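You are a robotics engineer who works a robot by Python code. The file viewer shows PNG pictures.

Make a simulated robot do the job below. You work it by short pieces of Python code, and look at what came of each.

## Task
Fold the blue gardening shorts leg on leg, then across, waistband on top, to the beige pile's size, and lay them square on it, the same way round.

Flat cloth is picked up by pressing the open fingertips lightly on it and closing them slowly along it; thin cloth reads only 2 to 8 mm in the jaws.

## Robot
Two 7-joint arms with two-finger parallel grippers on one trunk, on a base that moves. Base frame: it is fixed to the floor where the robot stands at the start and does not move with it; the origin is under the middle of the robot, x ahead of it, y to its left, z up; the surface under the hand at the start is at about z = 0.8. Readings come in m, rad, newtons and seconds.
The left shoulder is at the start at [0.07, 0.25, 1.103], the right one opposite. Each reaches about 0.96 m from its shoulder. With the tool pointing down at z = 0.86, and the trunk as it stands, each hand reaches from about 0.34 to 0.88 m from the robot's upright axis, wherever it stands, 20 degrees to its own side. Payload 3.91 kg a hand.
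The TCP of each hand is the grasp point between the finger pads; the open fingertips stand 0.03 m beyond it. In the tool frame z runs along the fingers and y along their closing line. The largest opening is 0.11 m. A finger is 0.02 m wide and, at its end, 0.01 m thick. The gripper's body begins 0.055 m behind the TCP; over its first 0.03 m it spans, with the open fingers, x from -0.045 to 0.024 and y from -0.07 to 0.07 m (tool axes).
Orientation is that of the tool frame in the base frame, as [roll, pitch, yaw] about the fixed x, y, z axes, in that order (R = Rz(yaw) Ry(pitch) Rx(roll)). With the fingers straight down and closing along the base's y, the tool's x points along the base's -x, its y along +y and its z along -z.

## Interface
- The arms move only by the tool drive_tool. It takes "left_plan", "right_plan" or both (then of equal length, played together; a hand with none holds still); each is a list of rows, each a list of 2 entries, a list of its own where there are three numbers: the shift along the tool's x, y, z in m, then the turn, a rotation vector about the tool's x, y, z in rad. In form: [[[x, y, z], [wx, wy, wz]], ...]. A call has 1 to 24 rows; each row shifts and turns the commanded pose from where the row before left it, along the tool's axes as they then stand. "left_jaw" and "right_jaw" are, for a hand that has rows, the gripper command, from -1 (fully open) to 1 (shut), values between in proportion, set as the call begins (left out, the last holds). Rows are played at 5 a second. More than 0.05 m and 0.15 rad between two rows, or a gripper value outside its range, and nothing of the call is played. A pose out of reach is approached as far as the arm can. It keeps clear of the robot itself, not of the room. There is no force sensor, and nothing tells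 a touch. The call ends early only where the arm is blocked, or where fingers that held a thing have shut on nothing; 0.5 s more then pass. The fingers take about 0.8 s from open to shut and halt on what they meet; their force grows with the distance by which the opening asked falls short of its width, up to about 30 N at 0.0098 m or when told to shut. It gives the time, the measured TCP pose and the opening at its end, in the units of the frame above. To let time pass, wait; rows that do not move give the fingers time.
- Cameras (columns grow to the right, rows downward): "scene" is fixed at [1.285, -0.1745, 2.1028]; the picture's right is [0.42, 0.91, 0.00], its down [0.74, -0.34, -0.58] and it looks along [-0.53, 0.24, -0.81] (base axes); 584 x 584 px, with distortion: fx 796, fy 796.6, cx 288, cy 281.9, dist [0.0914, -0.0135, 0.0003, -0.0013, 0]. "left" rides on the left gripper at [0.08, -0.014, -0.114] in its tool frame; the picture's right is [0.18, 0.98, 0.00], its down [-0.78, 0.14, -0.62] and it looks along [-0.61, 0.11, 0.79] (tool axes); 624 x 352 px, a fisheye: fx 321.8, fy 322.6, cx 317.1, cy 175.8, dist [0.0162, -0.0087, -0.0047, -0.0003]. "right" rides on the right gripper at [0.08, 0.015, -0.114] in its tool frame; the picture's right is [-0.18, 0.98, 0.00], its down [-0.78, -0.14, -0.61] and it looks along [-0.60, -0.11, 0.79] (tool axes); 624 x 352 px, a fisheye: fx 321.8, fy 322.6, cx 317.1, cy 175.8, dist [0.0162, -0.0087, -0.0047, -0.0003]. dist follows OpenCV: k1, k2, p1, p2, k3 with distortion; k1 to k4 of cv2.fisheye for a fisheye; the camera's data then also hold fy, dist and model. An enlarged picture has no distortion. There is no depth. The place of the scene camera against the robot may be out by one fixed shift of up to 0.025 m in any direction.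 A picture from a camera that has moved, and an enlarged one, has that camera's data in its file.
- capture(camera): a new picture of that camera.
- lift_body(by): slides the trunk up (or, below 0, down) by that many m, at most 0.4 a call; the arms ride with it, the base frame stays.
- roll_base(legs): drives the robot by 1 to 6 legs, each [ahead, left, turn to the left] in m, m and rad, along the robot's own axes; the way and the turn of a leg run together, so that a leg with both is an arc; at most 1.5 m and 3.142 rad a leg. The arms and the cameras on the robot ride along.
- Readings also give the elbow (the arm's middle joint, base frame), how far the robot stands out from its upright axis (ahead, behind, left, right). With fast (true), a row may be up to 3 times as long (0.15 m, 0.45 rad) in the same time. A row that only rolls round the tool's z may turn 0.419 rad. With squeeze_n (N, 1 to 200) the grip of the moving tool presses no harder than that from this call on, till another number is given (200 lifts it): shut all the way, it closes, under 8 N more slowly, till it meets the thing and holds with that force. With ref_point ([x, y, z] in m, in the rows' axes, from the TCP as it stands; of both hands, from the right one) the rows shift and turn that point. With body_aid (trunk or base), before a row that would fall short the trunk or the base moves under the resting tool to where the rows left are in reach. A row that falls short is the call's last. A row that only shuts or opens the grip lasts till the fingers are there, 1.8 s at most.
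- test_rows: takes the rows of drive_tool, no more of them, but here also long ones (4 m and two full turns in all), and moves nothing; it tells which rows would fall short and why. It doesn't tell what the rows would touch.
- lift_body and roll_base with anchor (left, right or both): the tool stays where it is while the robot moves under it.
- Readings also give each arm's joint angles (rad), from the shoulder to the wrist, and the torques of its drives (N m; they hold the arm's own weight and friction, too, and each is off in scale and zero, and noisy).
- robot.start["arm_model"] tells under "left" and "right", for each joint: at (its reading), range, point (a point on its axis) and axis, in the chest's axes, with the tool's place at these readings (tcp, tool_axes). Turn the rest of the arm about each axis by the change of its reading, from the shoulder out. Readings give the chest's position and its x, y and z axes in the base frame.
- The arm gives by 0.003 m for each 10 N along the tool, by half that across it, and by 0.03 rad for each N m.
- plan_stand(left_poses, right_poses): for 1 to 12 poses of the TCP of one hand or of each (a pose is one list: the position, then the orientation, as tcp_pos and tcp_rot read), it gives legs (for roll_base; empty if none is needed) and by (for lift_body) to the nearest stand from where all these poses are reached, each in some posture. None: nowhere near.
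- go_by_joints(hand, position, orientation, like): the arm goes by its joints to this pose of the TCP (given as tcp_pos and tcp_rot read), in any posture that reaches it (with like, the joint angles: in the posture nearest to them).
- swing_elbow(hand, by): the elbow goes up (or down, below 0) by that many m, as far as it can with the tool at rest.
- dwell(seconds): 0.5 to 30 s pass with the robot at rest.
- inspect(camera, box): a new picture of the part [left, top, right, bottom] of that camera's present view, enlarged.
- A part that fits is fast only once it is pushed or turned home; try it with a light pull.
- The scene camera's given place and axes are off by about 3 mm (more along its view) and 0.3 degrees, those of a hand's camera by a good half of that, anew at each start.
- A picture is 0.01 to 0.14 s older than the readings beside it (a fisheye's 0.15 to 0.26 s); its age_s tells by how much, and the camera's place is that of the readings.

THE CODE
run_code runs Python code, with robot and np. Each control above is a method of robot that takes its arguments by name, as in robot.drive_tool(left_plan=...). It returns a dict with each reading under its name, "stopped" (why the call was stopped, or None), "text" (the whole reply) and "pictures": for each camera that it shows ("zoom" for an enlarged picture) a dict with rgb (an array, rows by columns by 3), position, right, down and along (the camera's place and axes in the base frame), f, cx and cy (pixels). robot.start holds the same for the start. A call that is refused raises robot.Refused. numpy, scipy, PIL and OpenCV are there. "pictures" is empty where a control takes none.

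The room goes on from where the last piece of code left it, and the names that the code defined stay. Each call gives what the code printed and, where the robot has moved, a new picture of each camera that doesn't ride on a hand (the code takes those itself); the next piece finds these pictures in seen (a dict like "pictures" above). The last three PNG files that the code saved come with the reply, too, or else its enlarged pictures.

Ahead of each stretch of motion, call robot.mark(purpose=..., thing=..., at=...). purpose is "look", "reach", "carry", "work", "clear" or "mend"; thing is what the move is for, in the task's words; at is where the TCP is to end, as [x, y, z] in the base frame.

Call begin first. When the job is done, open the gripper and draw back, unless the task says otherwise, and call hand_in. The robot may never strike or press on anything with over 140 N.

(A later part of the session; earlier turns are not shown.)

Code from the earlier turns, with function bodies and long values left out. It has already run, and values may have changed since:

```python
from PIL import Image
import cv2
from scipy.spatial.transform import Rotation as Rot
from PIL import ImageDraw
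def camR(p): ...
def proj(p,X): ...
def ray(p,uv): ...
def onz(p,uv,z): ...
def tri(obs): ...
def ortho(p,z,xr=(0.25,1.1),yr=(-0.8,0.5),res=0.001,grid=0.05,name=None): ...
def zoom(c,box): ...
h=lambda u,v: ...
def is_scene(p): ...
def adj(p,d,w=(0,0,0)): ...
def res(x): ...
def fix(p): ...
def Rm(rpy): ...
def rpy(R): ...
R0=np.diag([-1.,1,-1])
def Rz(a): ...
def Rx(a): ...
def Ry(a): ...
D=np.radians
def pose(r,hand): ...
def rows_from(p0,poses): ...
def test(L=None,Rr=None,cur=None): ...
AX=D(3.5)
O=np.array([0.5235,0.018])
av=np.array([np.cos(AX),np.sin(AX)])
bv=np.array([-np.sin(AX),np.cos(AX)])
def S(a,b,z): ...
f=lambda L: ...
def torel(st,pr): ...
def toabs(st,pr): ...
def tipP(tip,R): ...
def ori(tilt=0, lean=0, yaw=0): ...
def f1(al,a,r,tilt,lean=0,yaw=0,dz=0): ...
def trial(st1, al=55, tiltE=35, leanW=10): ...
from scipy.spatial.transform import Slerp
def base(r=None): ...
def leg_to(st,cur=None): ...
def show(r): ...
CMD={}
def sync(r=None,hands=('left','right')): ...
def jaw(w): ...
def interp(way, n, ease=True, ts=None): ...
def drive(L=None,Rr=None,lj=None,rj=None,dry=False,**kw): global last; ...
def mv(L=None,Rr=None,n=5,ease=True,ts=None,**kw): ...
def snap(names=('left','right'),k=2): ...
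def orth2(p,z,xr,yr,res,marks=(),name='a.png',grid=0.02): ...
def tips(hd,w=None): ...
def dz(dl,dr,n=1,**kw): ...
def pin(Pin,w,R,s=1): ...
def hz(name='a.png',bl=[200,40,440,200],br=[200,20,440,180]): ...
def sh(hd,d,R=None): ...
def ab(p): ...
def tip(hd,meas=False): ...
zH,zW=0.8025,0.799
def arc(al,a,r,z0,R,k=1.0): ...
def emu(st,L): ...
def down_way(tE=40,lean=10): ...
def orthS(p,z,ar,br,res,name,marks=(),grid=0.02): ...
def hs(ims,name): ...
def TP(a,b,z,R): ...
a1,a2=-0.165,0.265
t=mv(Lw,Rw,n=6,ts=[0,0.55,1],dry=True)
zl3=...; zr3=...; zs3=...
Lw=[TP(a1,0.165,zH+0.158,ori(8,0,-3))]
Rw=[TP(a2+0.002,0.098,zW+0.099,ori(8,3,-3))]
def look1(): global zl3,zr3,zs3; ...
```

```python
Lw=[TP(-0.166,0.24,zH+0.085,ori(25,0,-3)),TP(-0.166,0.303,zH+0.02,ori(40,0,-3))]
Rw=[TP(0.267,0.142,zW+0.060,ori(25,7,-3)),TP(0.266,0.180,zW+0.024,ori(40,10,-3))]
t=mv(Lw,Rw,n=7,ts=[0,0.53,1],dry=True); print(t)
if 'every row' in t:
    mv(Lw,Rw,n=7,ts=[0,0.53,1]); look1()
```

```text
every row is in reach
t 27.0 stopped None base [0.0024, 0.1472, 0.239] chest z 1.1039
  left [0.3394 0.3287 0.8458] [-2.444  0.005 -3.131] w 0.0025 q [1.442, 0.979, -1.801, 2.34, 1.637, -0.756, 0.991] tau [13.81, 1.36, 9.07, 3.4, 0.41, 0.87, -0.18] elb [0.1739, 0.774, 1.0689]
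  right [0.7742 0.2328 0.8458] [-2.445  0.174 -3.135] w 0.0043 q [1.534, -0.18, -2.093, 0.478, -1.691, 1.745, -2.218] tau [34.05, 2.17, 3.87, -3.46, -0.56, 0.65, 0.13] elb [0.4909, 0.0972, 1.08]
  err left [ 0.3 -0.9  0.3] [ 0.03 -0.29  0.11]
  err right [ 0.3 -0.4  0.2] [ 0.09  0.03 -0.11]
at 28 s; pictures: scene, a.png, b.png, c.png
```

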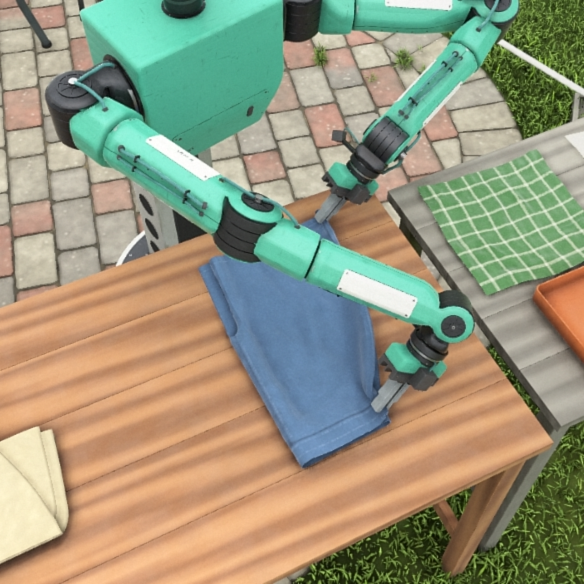

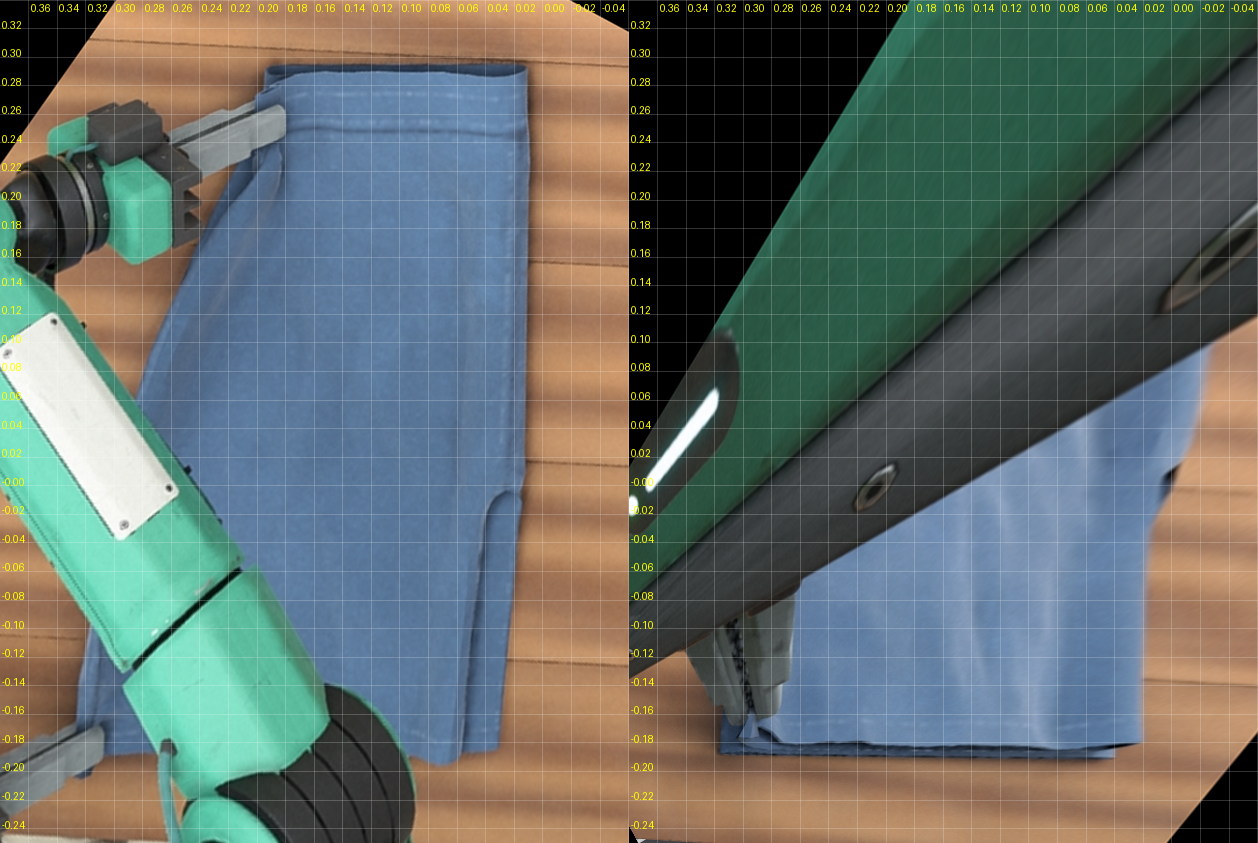

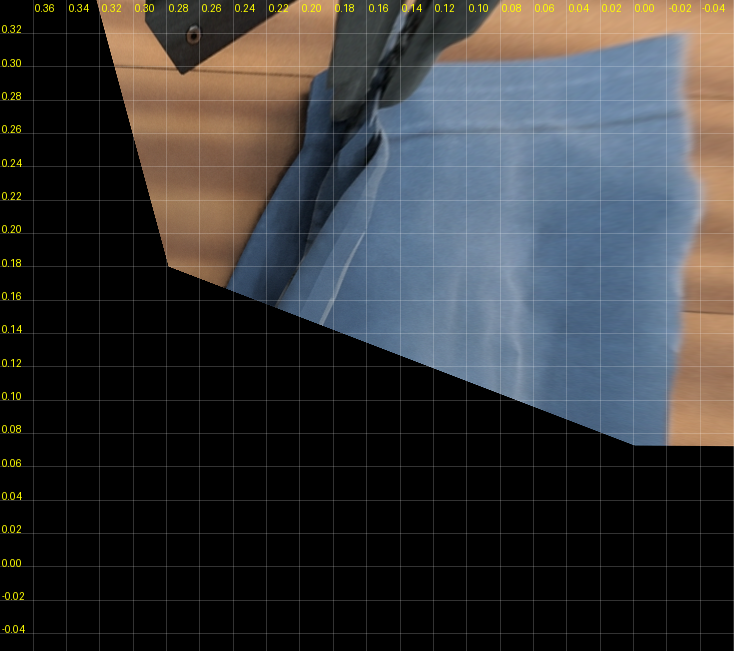

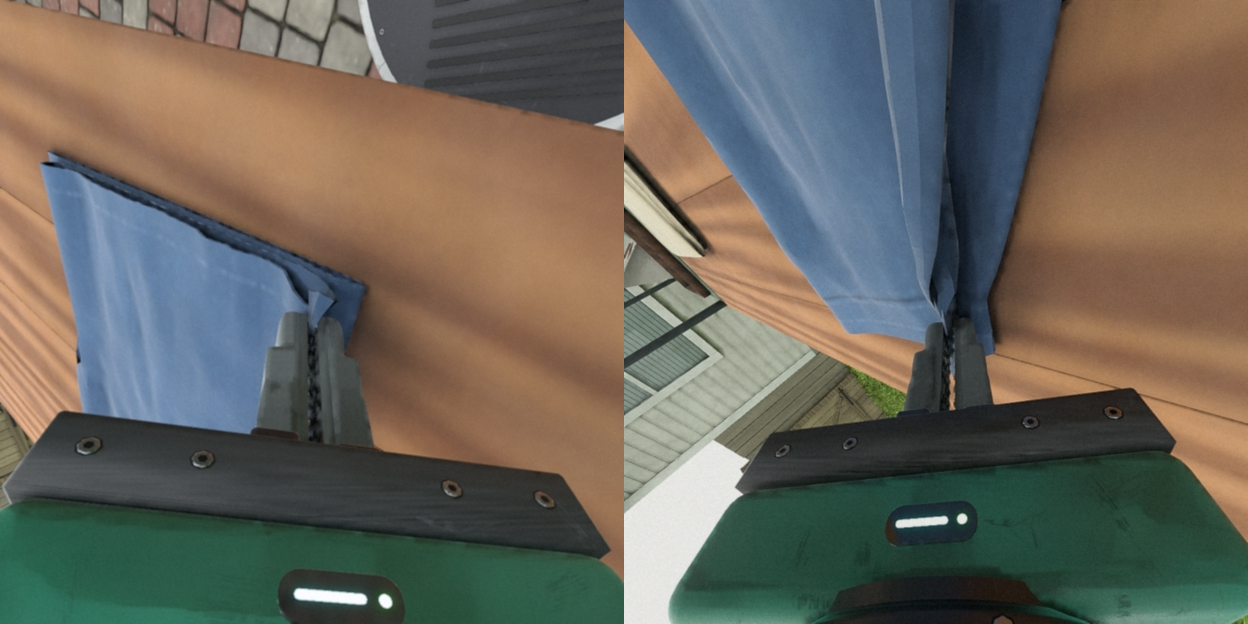

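```python
def along(hd,d,extra=(0,0,0)):
    p,R=CMD[hd]; return (p-d*R[:,2]+np.array(extra),R)
Lw=[along('left',0,(0,-0.004,0.001)),along('left',0.0,(0,-0.005,0.002)),along('left',0.004,(0,-0.005,0.002)),along('left',0.018,(0,-0.003,0.001)),along('left',0.038),along('left',0.058,(0,-0.005,0.008)),along('left',0.07,(0,-0.015,0.02))]
Rw=[along('right',0,(0,-0.004,0.001)),along('right',0.0,(0,-0.005,0.002)),along('right',0.004,(0,-0.005,0.002)),along('right',0.018,(0,-0.003,0.001)),along('right',0.038),along('right',0.055,(0,-0.005,0.008)),along('right',0.062,(0,-0.015,0.02))]
t=drive(Lw,Rw,dry=True); print(t)
if 'every row' in t:
    robot.mark(purpose='clear',thing='blue gardening shorts',at=list(map(float,Lw[-1][0])))
    drive(Lw,Rw,lj=jaw(0.028),rj=jaw(0.028)); look1()
```

```text
every row is in reach
t 29.8 stopped None base [0.0024, 0.1472, 0.239] chest z 1.1043
  left [0.3389 0.3597 0.919 ] [-2.445e+00  3.000e-03 -3.133e+00] w 0.0284 q [1.567, 1.089, -1.696, 2.375, 1.878, -0.89, 0.906] tau [12.58, -0.04, 8.7, 1.65, 0.42, 0.91, -0.14] elb [0.1348, 0.7901, 1.1012]
  right [0.7648 0.2581 0.9124] [-2.442  0.174 -3.133] w 0.0283 q [1.623, -0.215, -2.061, 0.476, -1.665, 1.833, -2.243] tau [33.69, 3.35, 4.09, -3.14, -0.39, 0.75, 0.1] elb [0.485, 0.1102, 1.1148]
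  err left [ 0.1  0.1 -0.1] [ 0.09 -0.17 -0.01]
  err right [-0.5  0.2 -0. ] [-0.08  0.03 -0.02]
at 30 s; pictures: scene, a.png, b.png, c.png
```

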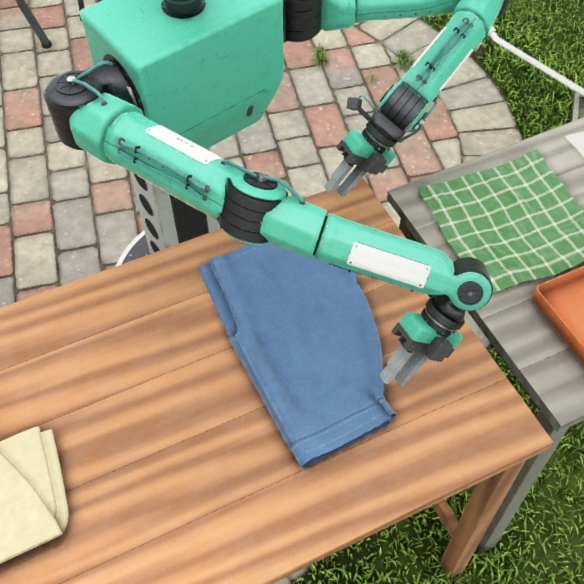

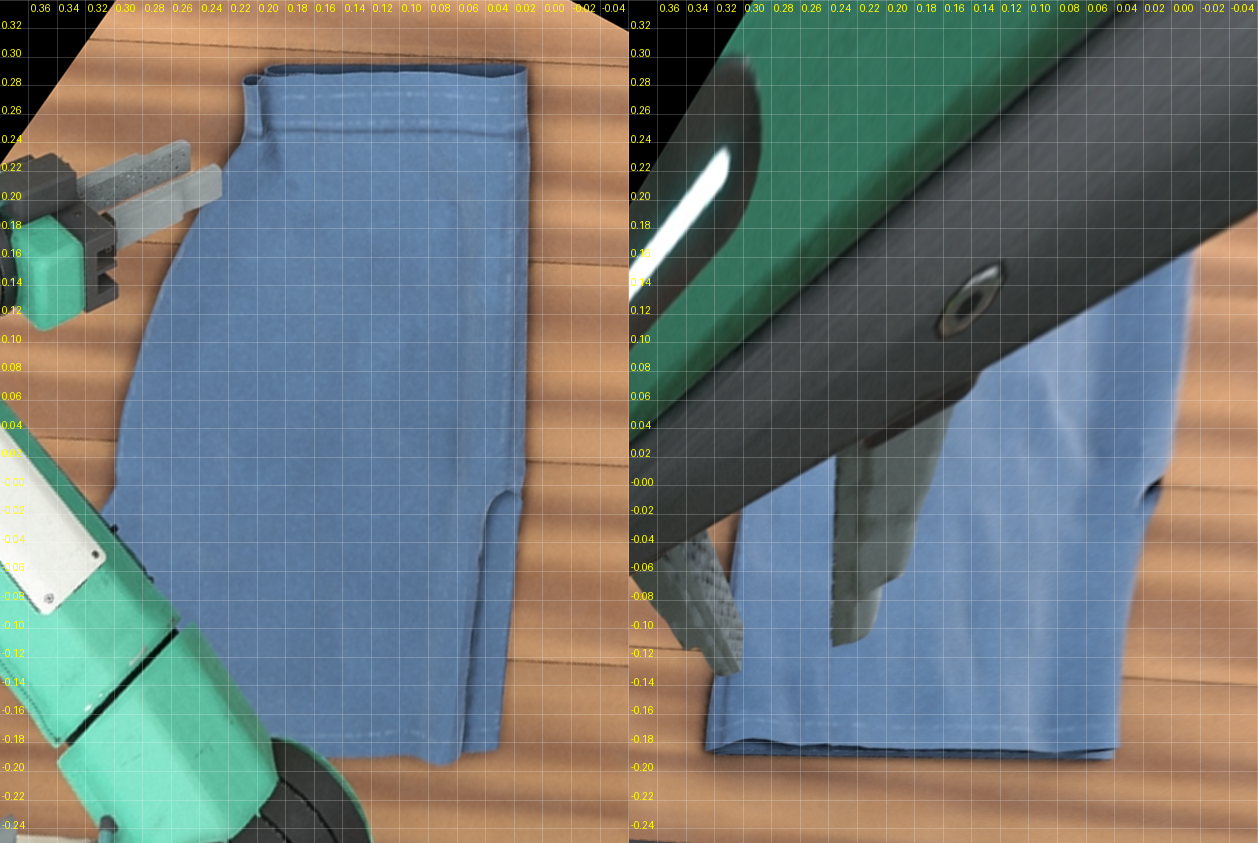

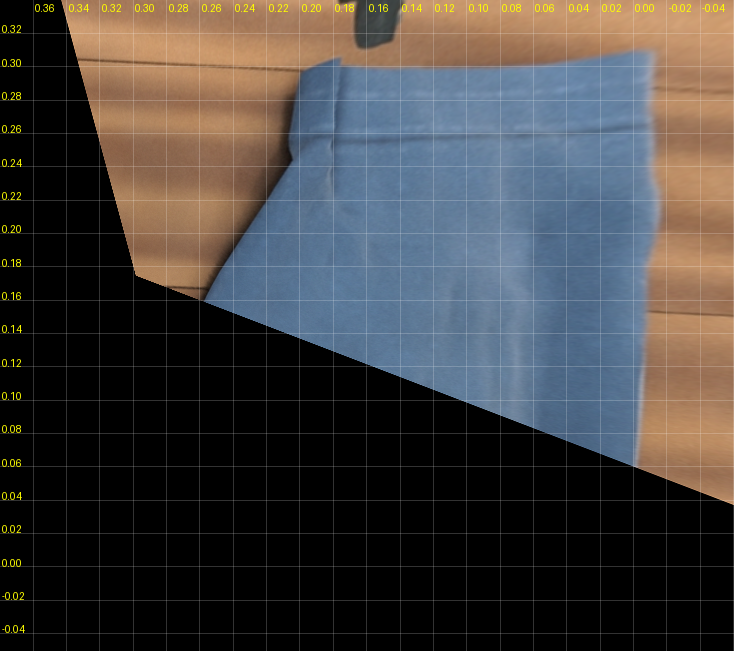

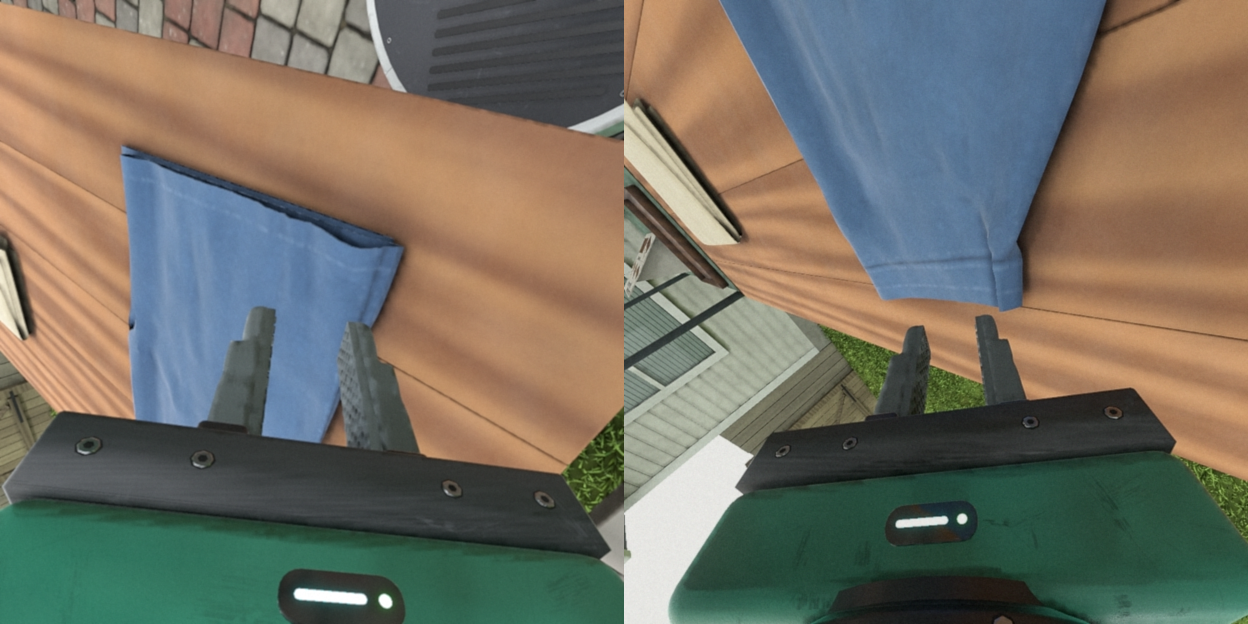

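```python
def ori2(tilt=0,splay=0,yaw=0,ax=None):
    return Rz((AX if ax is None else ax)+D(yaw))@Ry(-D(tilt))@Rx(-D(splay))@Rz(-np.pi/2)@R0
print(ori2(0).round(2)); print(ori2(30,10)[:,2])
st3=(0.07,0.12,AX)
def trial2(st3,bR,bL,sR,sL,ride=0.23,tE=35,zl=0.80):
    st4=(st3[0]-ride*av[0],st3[1]-ride*av[1],st3[2])
    out=[]
    for b,s in((bL,sL),(bR,sR)):
        out.append(emu(st3,[TP(0.278,b,zl+0.05,ori2(-6,s)),TP(0.278,b,zl,ori2(-6,s)),TP(0.14,b,zl+0.195,ori2(-3,s))])+emu(st4,[TP(-0.255,b,zl+0.025,ori2(tE,s)),TP(-0.29,b,zl+0.08,ori2(tE,s))]))
    print((bR,bL,sR,sL,ride,tE),test(*out))
for sR,sL in[(0,0),(-8,8),(-12,12),(-16,16),(-20,8),(-8,20)]:
    trial2(st3,0.04,0.174,sR,sL)
```

```text
[[-0.06  1.    0.  ]
 [ 1.    0.06  0.  ]
 [ 0.    0.   -1.  ]]
[ 0.50208641 -0.14326375 -0.85286853]
(0.04, 0.174, 0, 0, 0.23, 35) left hand would fall short: row 4 (row 4: the arm would meet the other arm; short by 0.098 m and 0.262 rad; another posture of the arm reaches the last pose; with body_aid the robot looks for a place from which the rows are in reach)
right hand would fall short: row 5 (row 5: joint 4 at its end (1 is at the shoulder); short by 0.048 m and 0.0 rad; the last pose is in reach with the trunk moved by 0.1 m; with body_aid the robot looks for a place from which the rows are in reach)
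(0.04, 0.174, -8, 8, 0.23, 35) left hand would fall short: row 5 (row 5: joint 4 at its end (1 is at the shoulder); short by 0.033 m and 0.0 rad; the last pose is in reach with the trunk moved by 0.1 m; with body_aid the robot looks for a place from which the rows are in reach)
right hand would fall short: row 4, 5 (row 4: joint 4 at its end (1 is at the shoulder); short by 0.003 m and 0.0 rad; the last pose is in reach with the trunk moved by 0.15 m; with body_aid the robot looks for a place from which the rows are in reach)
(0.04, 0.174, -12, 12, 0.23, 35) left hand would fall short: row 5 (row 5: joint 4 at its end (1 is at the shoulder); short by 0.045 m and 0.0 rad; the last pose is in reach with the trunk moved by 0.1 m; with body_aid the robot looks for a place from which the rows are in reach)
right hand would fall short: row 4, 5 (row 4: joint 4 at its end (1 is at the shoulder); short by 0.011 m and 0.035 rad; the last pose is in reach with the trunk moved by 0.15 m; with body_aid the robot looks for a place from which the rows are in reach)
(0.04, 0.174, -16, 16, 0.23, 35) left hand would fall short: row 5 (row 5: joint 4 at its end (1 is at the shoulder); short by 0.054 m and 0.0 rad; the last pose is in reach with the trunk moved by 0.1 m; with body_aid the robot looks for a place from which the rows are in reach)
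right hand would fall short: row 4, 5 (row 4: joint 4 at its end (1 is at the shoulder); short by 0.015 m and 0.035 rad; the last pose is in reach with the trunk moved by 0.15 m; with body_aid the robot looks for a place from which the rows are in reach)
(0.04, 0.174, -20, 8, 0.23, 35) left hand would fall short: row 5 (row 5: joint 4 at its end (1 is at the shoulder); short by 0.033 m and 0.0 rad; the last pose is in reach with the trunk moved by 0.1 m; with body_aid the robot looks for a place from which the rows are in reach)
right hand would fall short: row 4, 5 (row 4: joint 4 at its end (1 is at the shoulder); short by 0.017 m and 0.052 rad; the last pose is in reach with the trunk moved by 0.15 m; with body_aid the robot looks for a place from which the rows are in reach)
(0.04, 0.174, -8, 20, 0.23, 35) left hand would fall short: row 5 (row 5: joint 4 at its end (1 is at the shoulder); short by 0.059 m and 0.0 rad; the last pose is in reach with the trunk moved by 0.1 m; with body_aid the robot looks for a place from which the rows are in reach)
right hand would fall short: row 4, 5 (row 4: joint 4 at its end (1 is at the shoulder); short by 0.003 m and 0.0 rad; the last pose is in reach with the trunk moved by 0.15 m; with body_aid the robot looks for a place from which the rows are in reach)
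at 30 s; pictures: scene
```

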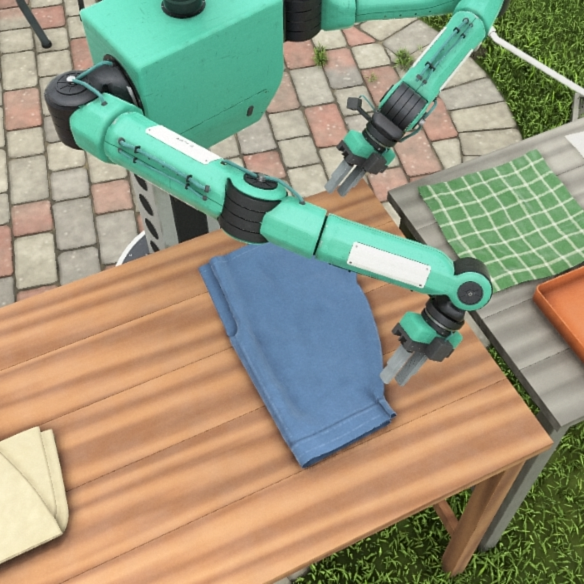

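```python
print('chair foot',onz(fix(seen['scene']),[(48,46),(120,5),(330,5),(475,52)],0.0))
for x,ride,tE in[(0.05,0.25,35),(0.035,0.25,35),(0.02,0.25,35),(0.035,0.27,35),(0.035,0.25,30)]:
    st3=(x,0.018+0.107+(x-0.5235)*np.tan(AX),AX); print(np.round(st3,3))
    trial2(st3,0.04,0.174,-7,7,ride,tE)
z=zoom('scene',[0,0,300,300]); Image.fromarray(z['rgb']).save('a.png')
z=zoom('scene',[270,370,410,490]); Image.fromarray(z['rgb']).resize((1168,1168),Image.LANCZOS).save('b.png')
```

```text
chair foot [[-1.55030849  0.03699662  0.        ]
 [-1.68817299  0.38555961  0.        ]
 [-1.31654413  1.1995969   0.        ]
 [-0.79072783  1.59222688  0.        ]]
[0.05  0.096 0.061]
(0.04, 0.174, -7, 7, 0.25, 35) every row is in reach
[0.035 0.095 0.061]
(0.04, 0.174, -7, 7, 0.25, 35) every row is in reach
[0.02  0.094 0.061]
(0.04, 0.174, -7, 7, 0.25, 35) right hand would fall short: row 1 (row 1: joint 4 at its end (1 is at the shoulder); short by 0.028 m and 1.134 rad; another posture of the arm reaches the last pose; with body_aid the robot looks for a place from which the rows are in reach)
[0.035 0.095 0.061]
(0.04, 0.174, -7, 7, 0.27, 35) every row is in reach
[0.035 0.095 0.061]
(0.04, 0.174, -7, 7, 0.25, 30) every row is in reach
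at 30 s; pictures: scene, a.png, b.png
```

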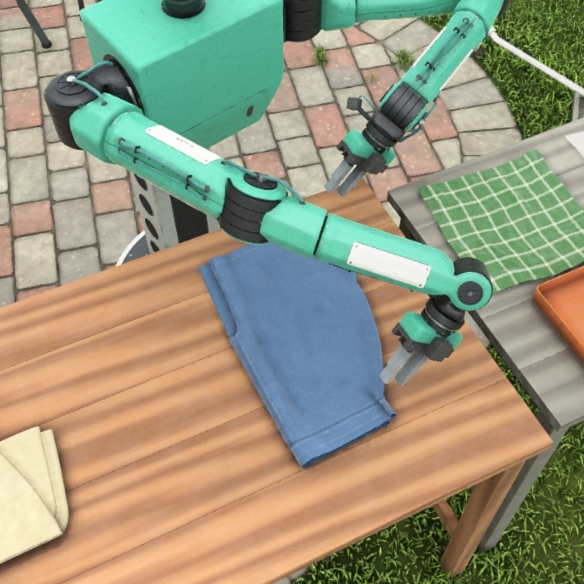

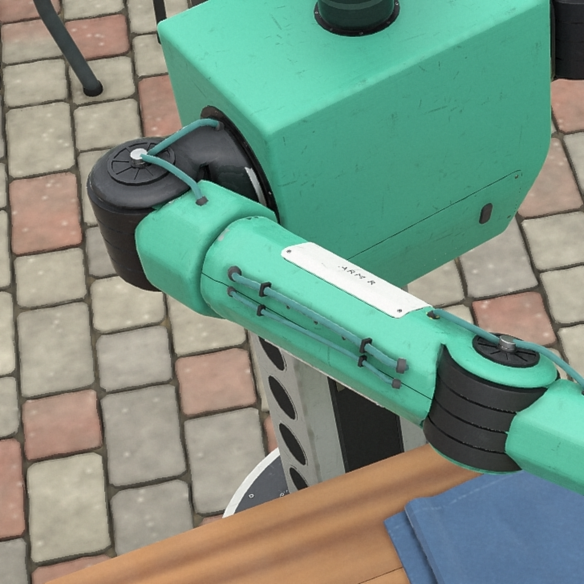

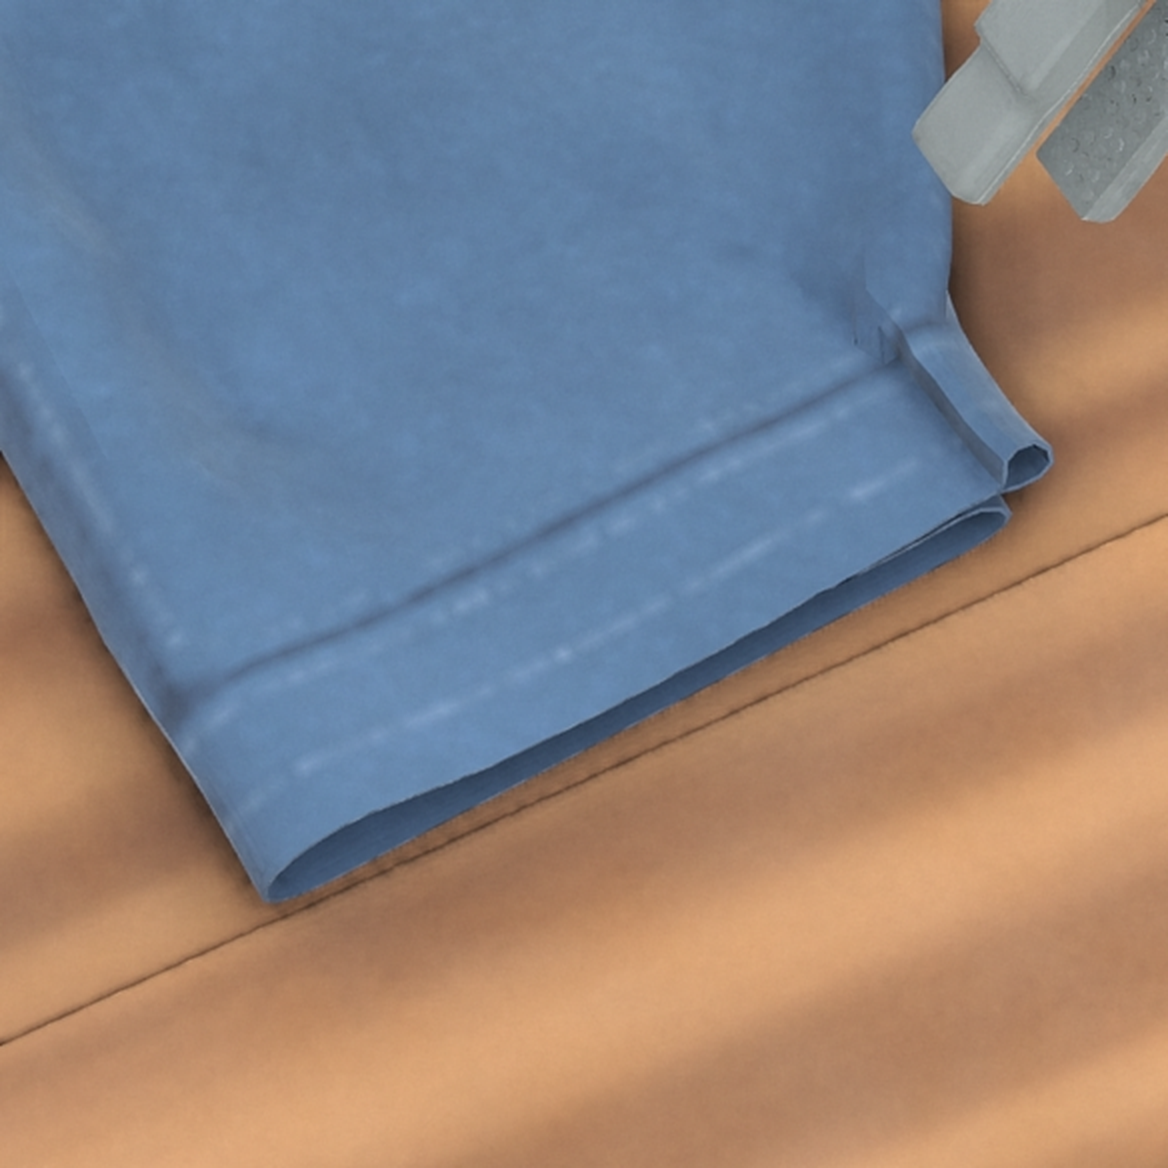

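```python
st3=(0.045,0.096,AX); bL,bR=0.170,0.040; sL,sR=6,-6
hL=TP(0.278,bL,0.85,ori2(-6,sL)); hR=TP(0.278,bR,0.85,ori2(-6,sR))
robot.mark(purpose='reach',thing='blue gardening shorts, waistband',at=list(map(float,TP(0.278,bL,0.80,ori2(-6,sL))[0])))
last=robot.roll_base(legs=[leg_to(st3)]); show(last); sync()
def mid(p0,p1,u,d=(0,0,0)):
    return (p0[0]*(1-u)+p1[0]*u+np.array(d),Slerp([0,1],Rot.from_matrix([p0[1],p1[1]]))(u).as_matrix())
Lw=[mid(CMD['left'],hL,0.5,(0,0.03,0.03)),hL]; Rw=[mid(CMD['right'],hR,0.5,(-0.01,-0.015,0.02)),hR]
print([np.degrees(Rot.from_matrix(CMD[k][1].T@q[1]).magnitude()) for k,q in(('left',hL),('right',hR))])
t=mv(Lw,Rw,n=15,ts=[0,.5,1],dry=True); print(t)
```

```text
t 31.3 stopped None base [0.0505, 0.0983, 0.052] chest z 1.1042
  left [0.4141 0.2434 0.919 ] [-2.445  0.004  2.972] w 0.0284 q [1.567, 1.086, -1.696, 2.375, 1.876, -0.89, 0.909] tau [12.99, -0.12, 8.95, 2.23, 0.46, 0.8, -0.18] elb [0.291, 0.7051, 1.1019]
  right [0.816  0.0676 0.912 ] [-2.444  0.173  2.969] w 0.0283 q [1.621, -0.216, -2.063, 0.469, -1.665, 1.833, -2.246] tau [34.5, 1.48, 3.77, -2.84, -0.42, 0.76, 0.16] elb [0.513, -0.026, 1.115]
[np.float64(80.75395888414411), np.float64(83.44210105658003)]
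every row is in reach
at 31 s; pictures: scene
```

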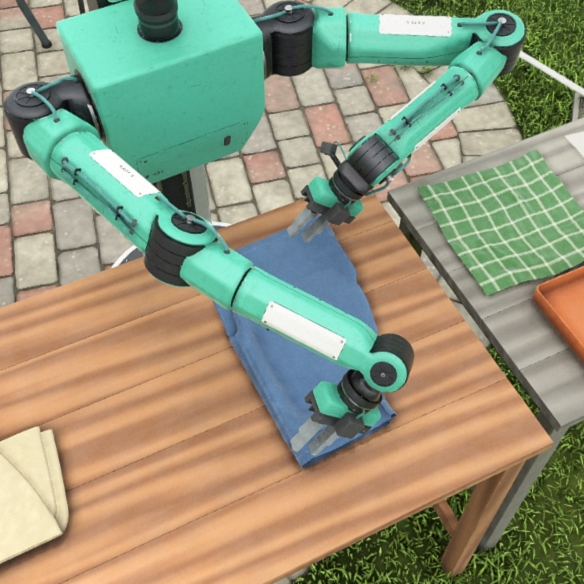

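```python
mv(Lw,Rw,n=14,ts=[0,.5,1],lj=jaw(0.055),rj=jaw(0.055))
H2=snap()
mk=[ab(x) for hd in('left','right') for x in tips(hd)]
hs([orthS(H2['left'],0.804,(0.12,0.36),(-0.04,0.28),0.0005,None,mk),orthS(H2['right'],0.804,(0.12,0.36),(-0.04,0.28),0.0005,None,mk)],'a.png')
```

```text
t 35.2 stopped None base [0.0505, 0.0984, 0.052] chest z 1.1049
  left [0.7932 0.2084 0.8794] [-3.034  0.105  1.639] w 0.0554 q [1.564, 0.201, -1.667, 0.89, 1.773, -1.503, -0.887] tau [29.34, -0.42, 8.39, 0.03, 0.13, 0.25, -0.12] elb [0.497, 0.4308, 1.0999]
  right [0.8011 0.0723 0.8802] [-3.039 -0.106  1.623] w 0.0553 q [1.576, 0.183, -1.695, 0.876, -1.344, 1.489, -0.899] tau [33.92, 1.37, 7.62, -0.44, 0.18, 0.33, 0.05] elb [0.5311, -0.1821, 1.1049]
  err left [-0.3  0.4 -0.3] [-0.06  0.13 -0.24]
  err right [-0.7  0.3  0.5] [ 0.11 -0.15  0.1 ]
at 35 s; pictures: scene, left.png, right.png, a.png
```

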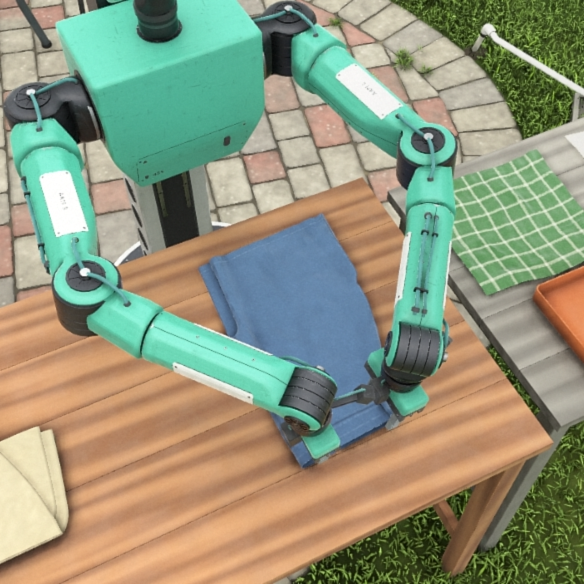

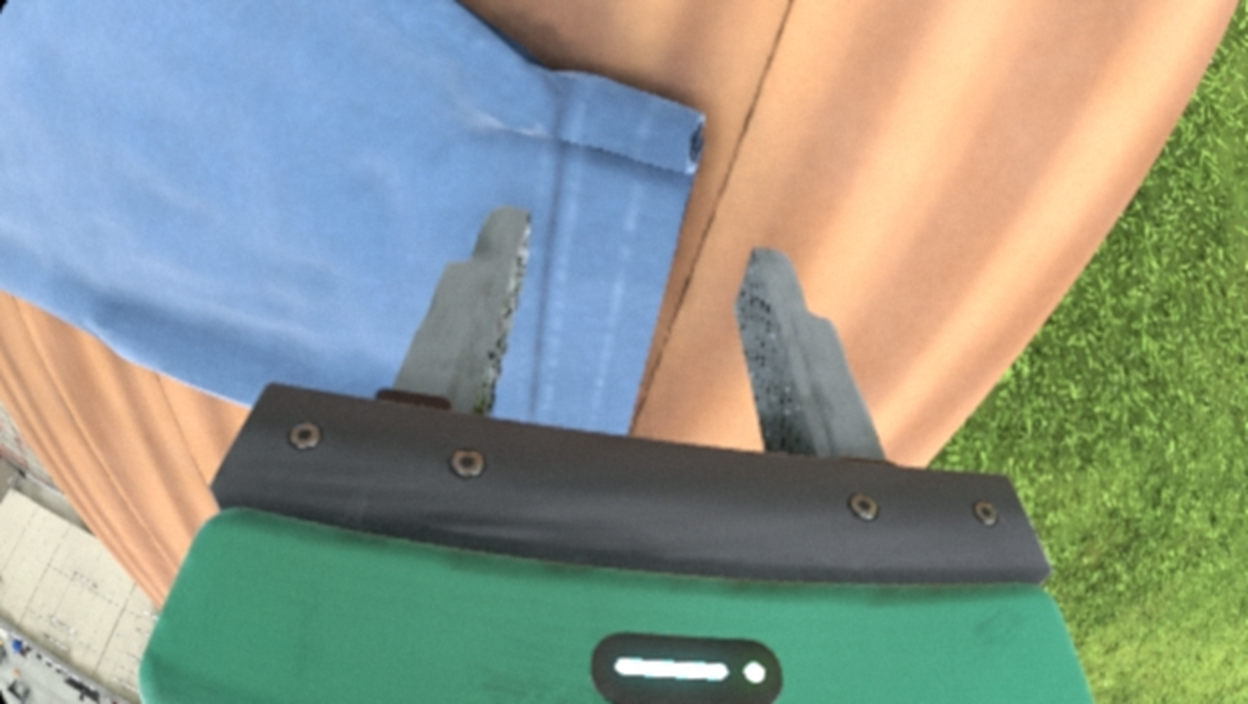

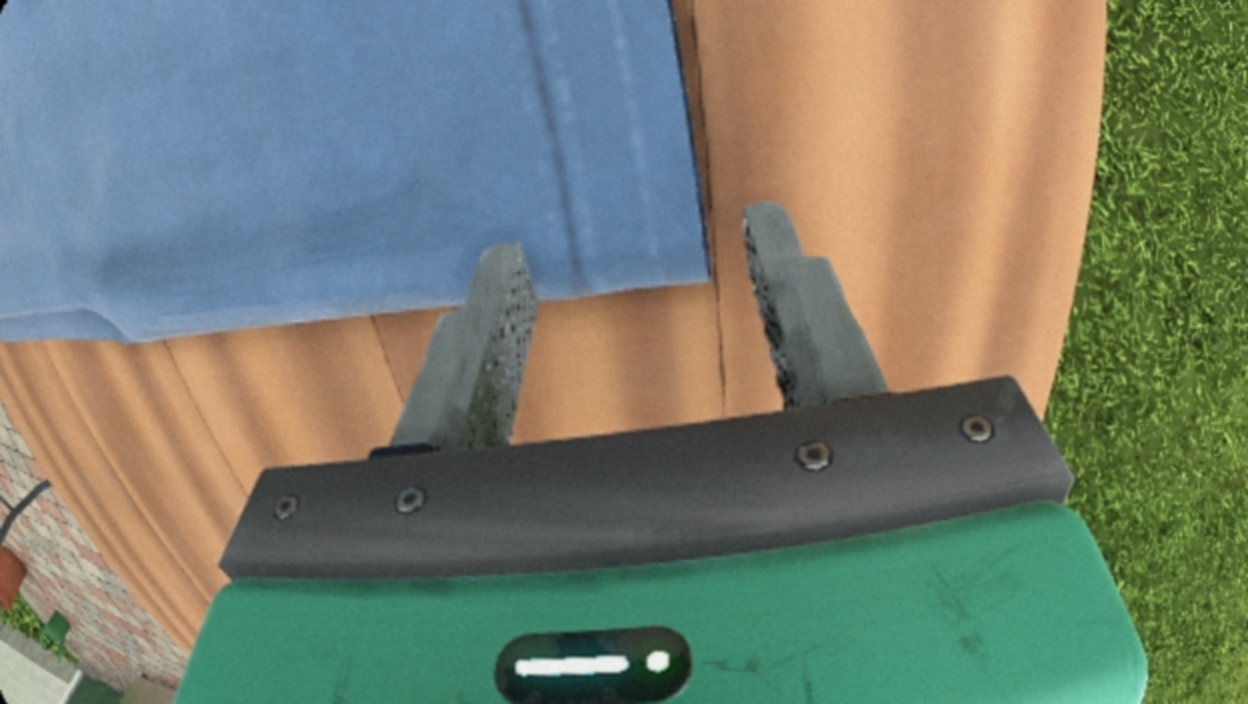

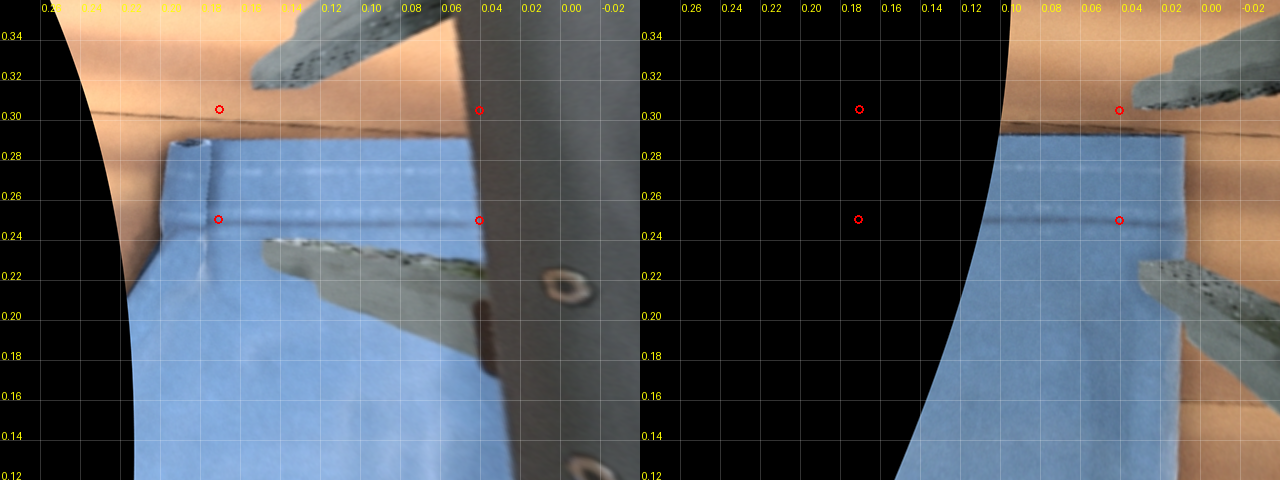

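```python
bL=0.168
mv([TP(0.277,bL,0.8015,ori2(-6,sL))],[TP(0.277,bR,0.8005,ori2(-6,sR))],n=4)
hz();
```

```text
t 36.5 stopped None base [0.0505, 0.0984, 0.054] chest z 1.1044
  left [0.7925 0.2067 0.834 ] [-3.04   0.105  1.643] w 0.0554 q [1.51, 0.188, -1.698, 0.869, 1.758, -1.435, -0.897] tau [24.57, -0.32, 6.97, 0.59, 0.12, 0.17, -0.11] elb [0.4971, 0.4271, 1.078]
  right [0.8002 0.0719 0.8312] [-3.039 -0.106  1.625] w 0.0553 q [1.511, 0.171, -1.712, 0.848, -1.37, 1.431, -0.92] tau [32.69, 1.36, 7.19, -0.34, 0.2, 0.36, 0.1] elb [0.531, -0.177, 1.078]
  err left [-0.1  0.8  2.8] [-0.03 -0.21  0.03]
  err right [-0.6  0.   1. ] [ 0.11 -0.15  0.22]
at 36 s; pictures: scene, a.png
```

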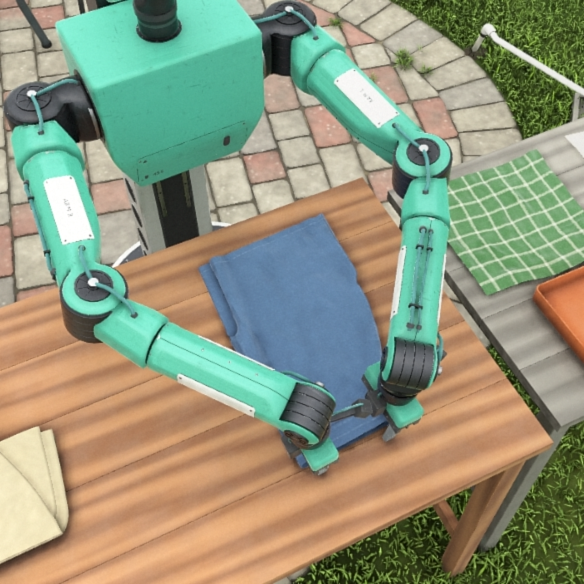

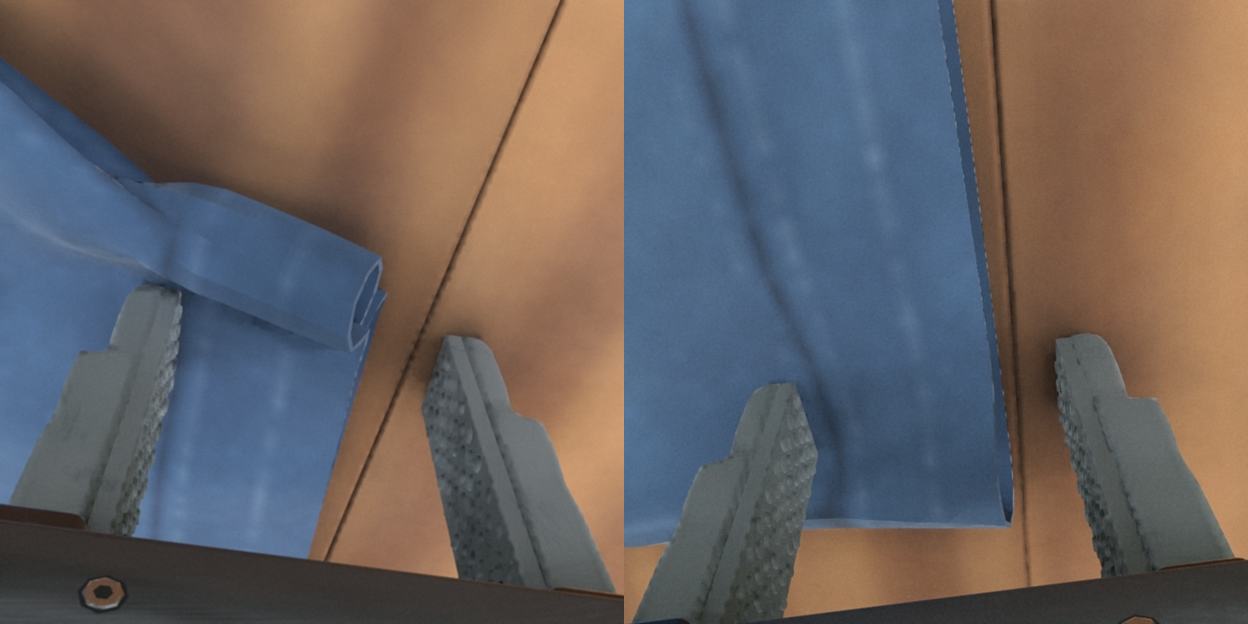

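```python
def sweep(ain,b,zout,w,R):
    # inner pad edge at a=ain, outer pad edge at height zout
    y=R[:,1]; c=S(ain,b,0)+y*w/2; c[2]=zout-y[2]*w/2
    return tipP(c,R)
zoL=(tip('left')+CMD['left'][1][:,1]*0.0275)[2]+0.001; zoR=(tip('right')+CMD['right'][1][:,1]*0.0275)[2]-0.002
print(zoL,zoR)
mv([sweep(0.251,bL,zoL,0.028,ori2(-8,sL))],[sweep(0.251,bR,zoR,0.028,ori2(-8,sR))],n=2,ease=False,lj=jaw(0.028),rj=jaw(0.028),squeeze_n=25)
hz();
```

```text
0.7996254672601395 0.7956254672601395
t 37.5 stopped None base [0.0504, 0.0984, 0.052] chest z 1.1044
  left [0.7814 0.2055 0.8337] [-3.002  0.103  1.646] w 0.029 q [1.504, 0.197, -1.691, 0.888, 1.773, -1.464, -0.885] tau [23.75, -1.13, 7.51, -0.34, 0.23, 0.23, -0.26] elb [0.497, 0.4289, 1.0761]
  right [0.7886 0.0718 0.8304] [-2.999 -0.105  1.618] w 0.0265 q [1.506, 0.178, -1.709, 0.869, -1.353, 1.459, -0.904] tau [30.14, 2.47, 5.71, -0.05, -0.27, -0.06, 0.16] elb [0.53, -0.18, 1.077]
  err left [-0.2  0.3  2.6] [ 0.04 -0.04 -0.02]
  err right [-1.2  0.6  3.3] [0.07 0.13 0.06]
at 38 s; pictures: scene, a.png
```

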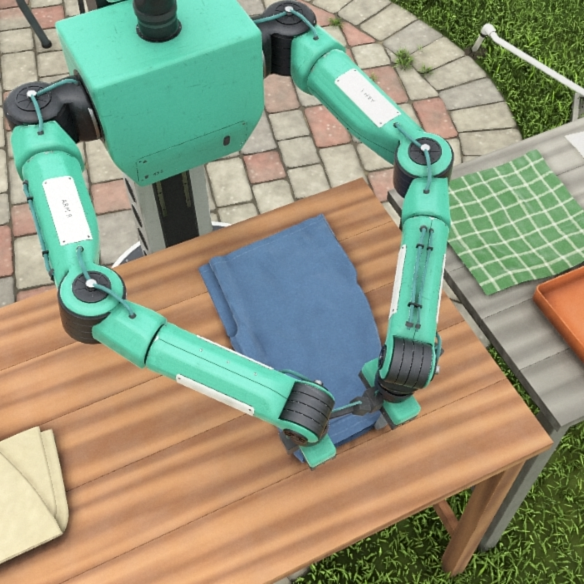

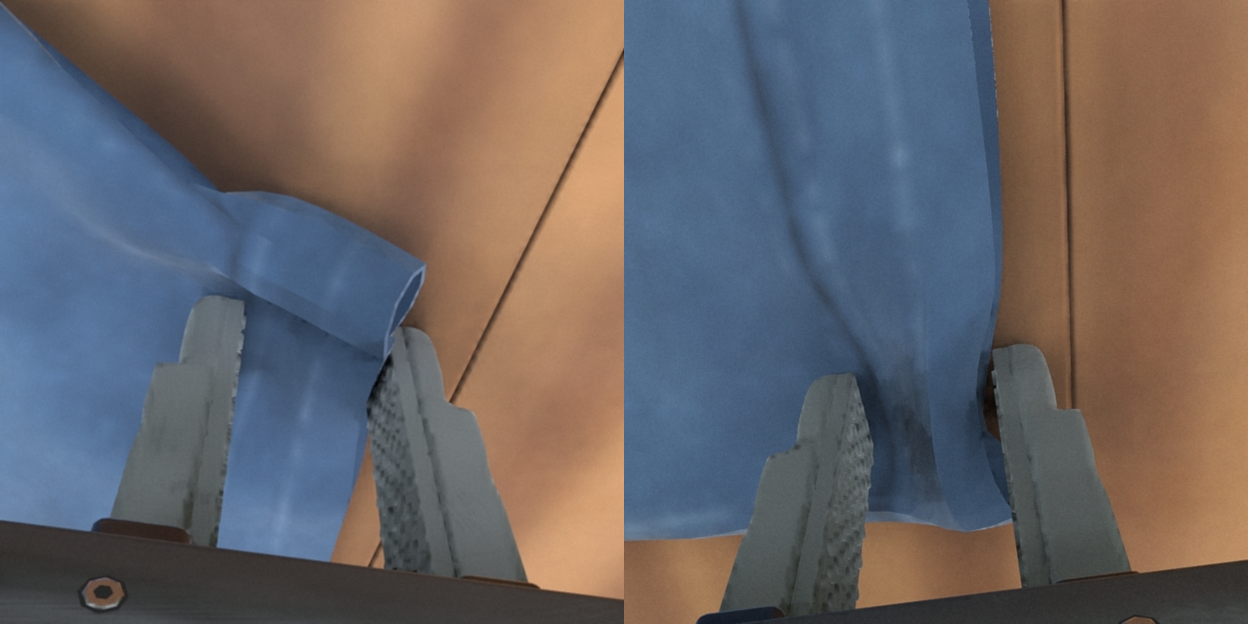

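```python
mv([sweep(0.252,bL,zoL+0.001,0.005,ori2(-6,sL))],[sweep(0.252,bR,zoR+0.0015,0.005,ori2(-6,sR))],n=2,ease=False,lj=1,rj=1,squeeze_n=30)
hz();
```

```text
t 38.5 stopped None base [0.0505, 0.0984, 0.054] chest z 1.1043
  left [0.7696 0.2036 0.8361] [-3.035  0.11   1.641] w 0.0047 q [1.511, 0.244, -1.691, 1.0, 1.747, -1.424, -0.824] tau [21.11, 0.59, 5.94, -0.97, -0.42, 0.12, -0.24] elb [0.4928, 0.4479, 1.0789]
  right [0.7777 0.071  0.8314] [-3.037 -0.107  1.622] w 0.0065 q [1.517, 0.227, -1.716, 0.983, -1.379, 1.414, -0.841] tau [28.2, 2.03, 5.29, 0.13, 0.1, 0.64, 0.17] elb [0.5291, -0.1991, 1.0799]
  err left [-0.6 -0.9  5.5] [-0.34  0.05 -0.12]
  err right [-0.7  0.5  4.3] [ 0.17 -0.03  0.06]
at 39 s; pictures: scene, a.png
```

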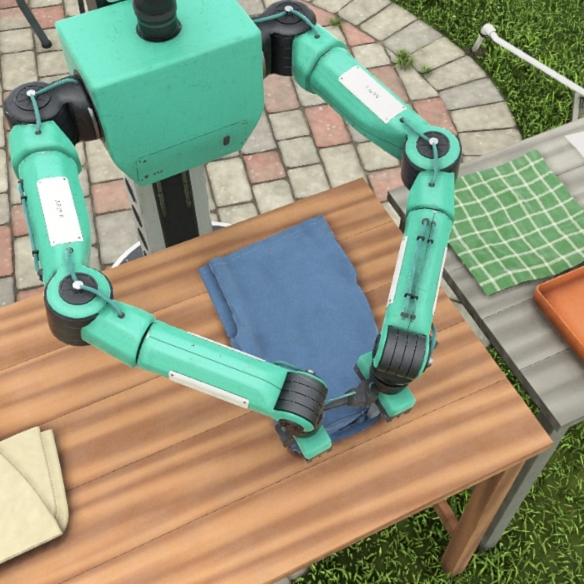

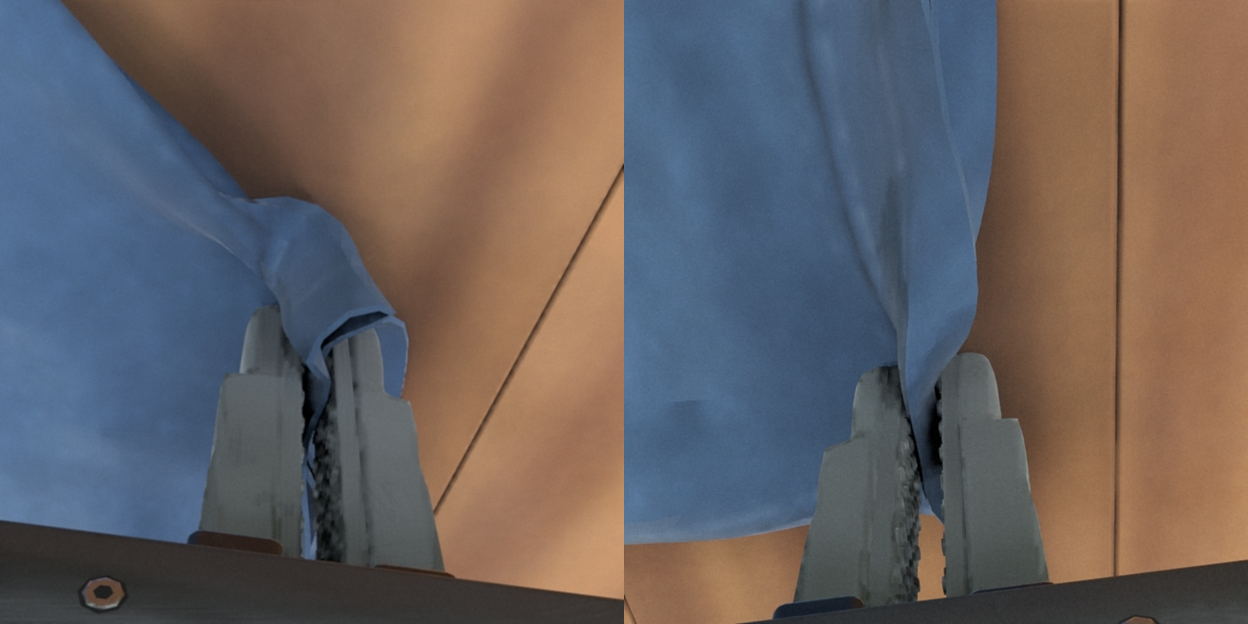

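```python
zL0,zR0=0.803,0.799
robot.mark(purpose='work',thing='blue gardening shorts, fold across, waistband on top',at=list(map(float,S(-0.27,bL,0.85))))
mv([TP(0.245,bL,zL0+0.03,ori2(-8,sL)),TP(0.215,bL,zL0+0.085,ori2(-10,sL))],[TP(0.245,bR,zR0+0.03,ori2(-8,sR)),TP(0.215,bR,zR0+0.085,ori2(-10,sR))],n=4)
hz('a.png',[120,0,520,260],[120,0,520,260]); z=zoom('scene',[260,330,440,490]); Image.fromarray(z['rgb']).resize((1168,1168),Image.LANCZOS).save('b.png')
```

```text
t 39.9 stopped None base [0.0505, 0.0984, 0.054] chest z 1.1035
  left [0.7328 0.2029 0.9169] [-2.969  0.1    1.651] w 0.0047 q [1.627, 0.312, -1.663, 1.168, 1.841, -1.555, -0.709] tau [26.95, -0.7, 10.06, -0.01, 0.14, 0.08, -0.12] elb [0.485, 0.474, 1.1239]
  right [0.7408 0.0689 0.9135] [-2.967 -0.105  1.613] w 0.0059 q [1.634, 0.298, -1.686, 1.155, -1.281, 1.539, -0.728] tau [33.36, 2.7, 8.79, -0.11, 0.07, 0.41, 0.17] elb [0.5239, -0.2271, 1.126]
  err left [-0.   0.6 -0.5] [ 0.19 -0.15  0.07]
  err right [-0.2  0.7  0.1] [ 0.11 -0.05 -0.04]
at 40 s; pictures: scene, a.png, b.png
```

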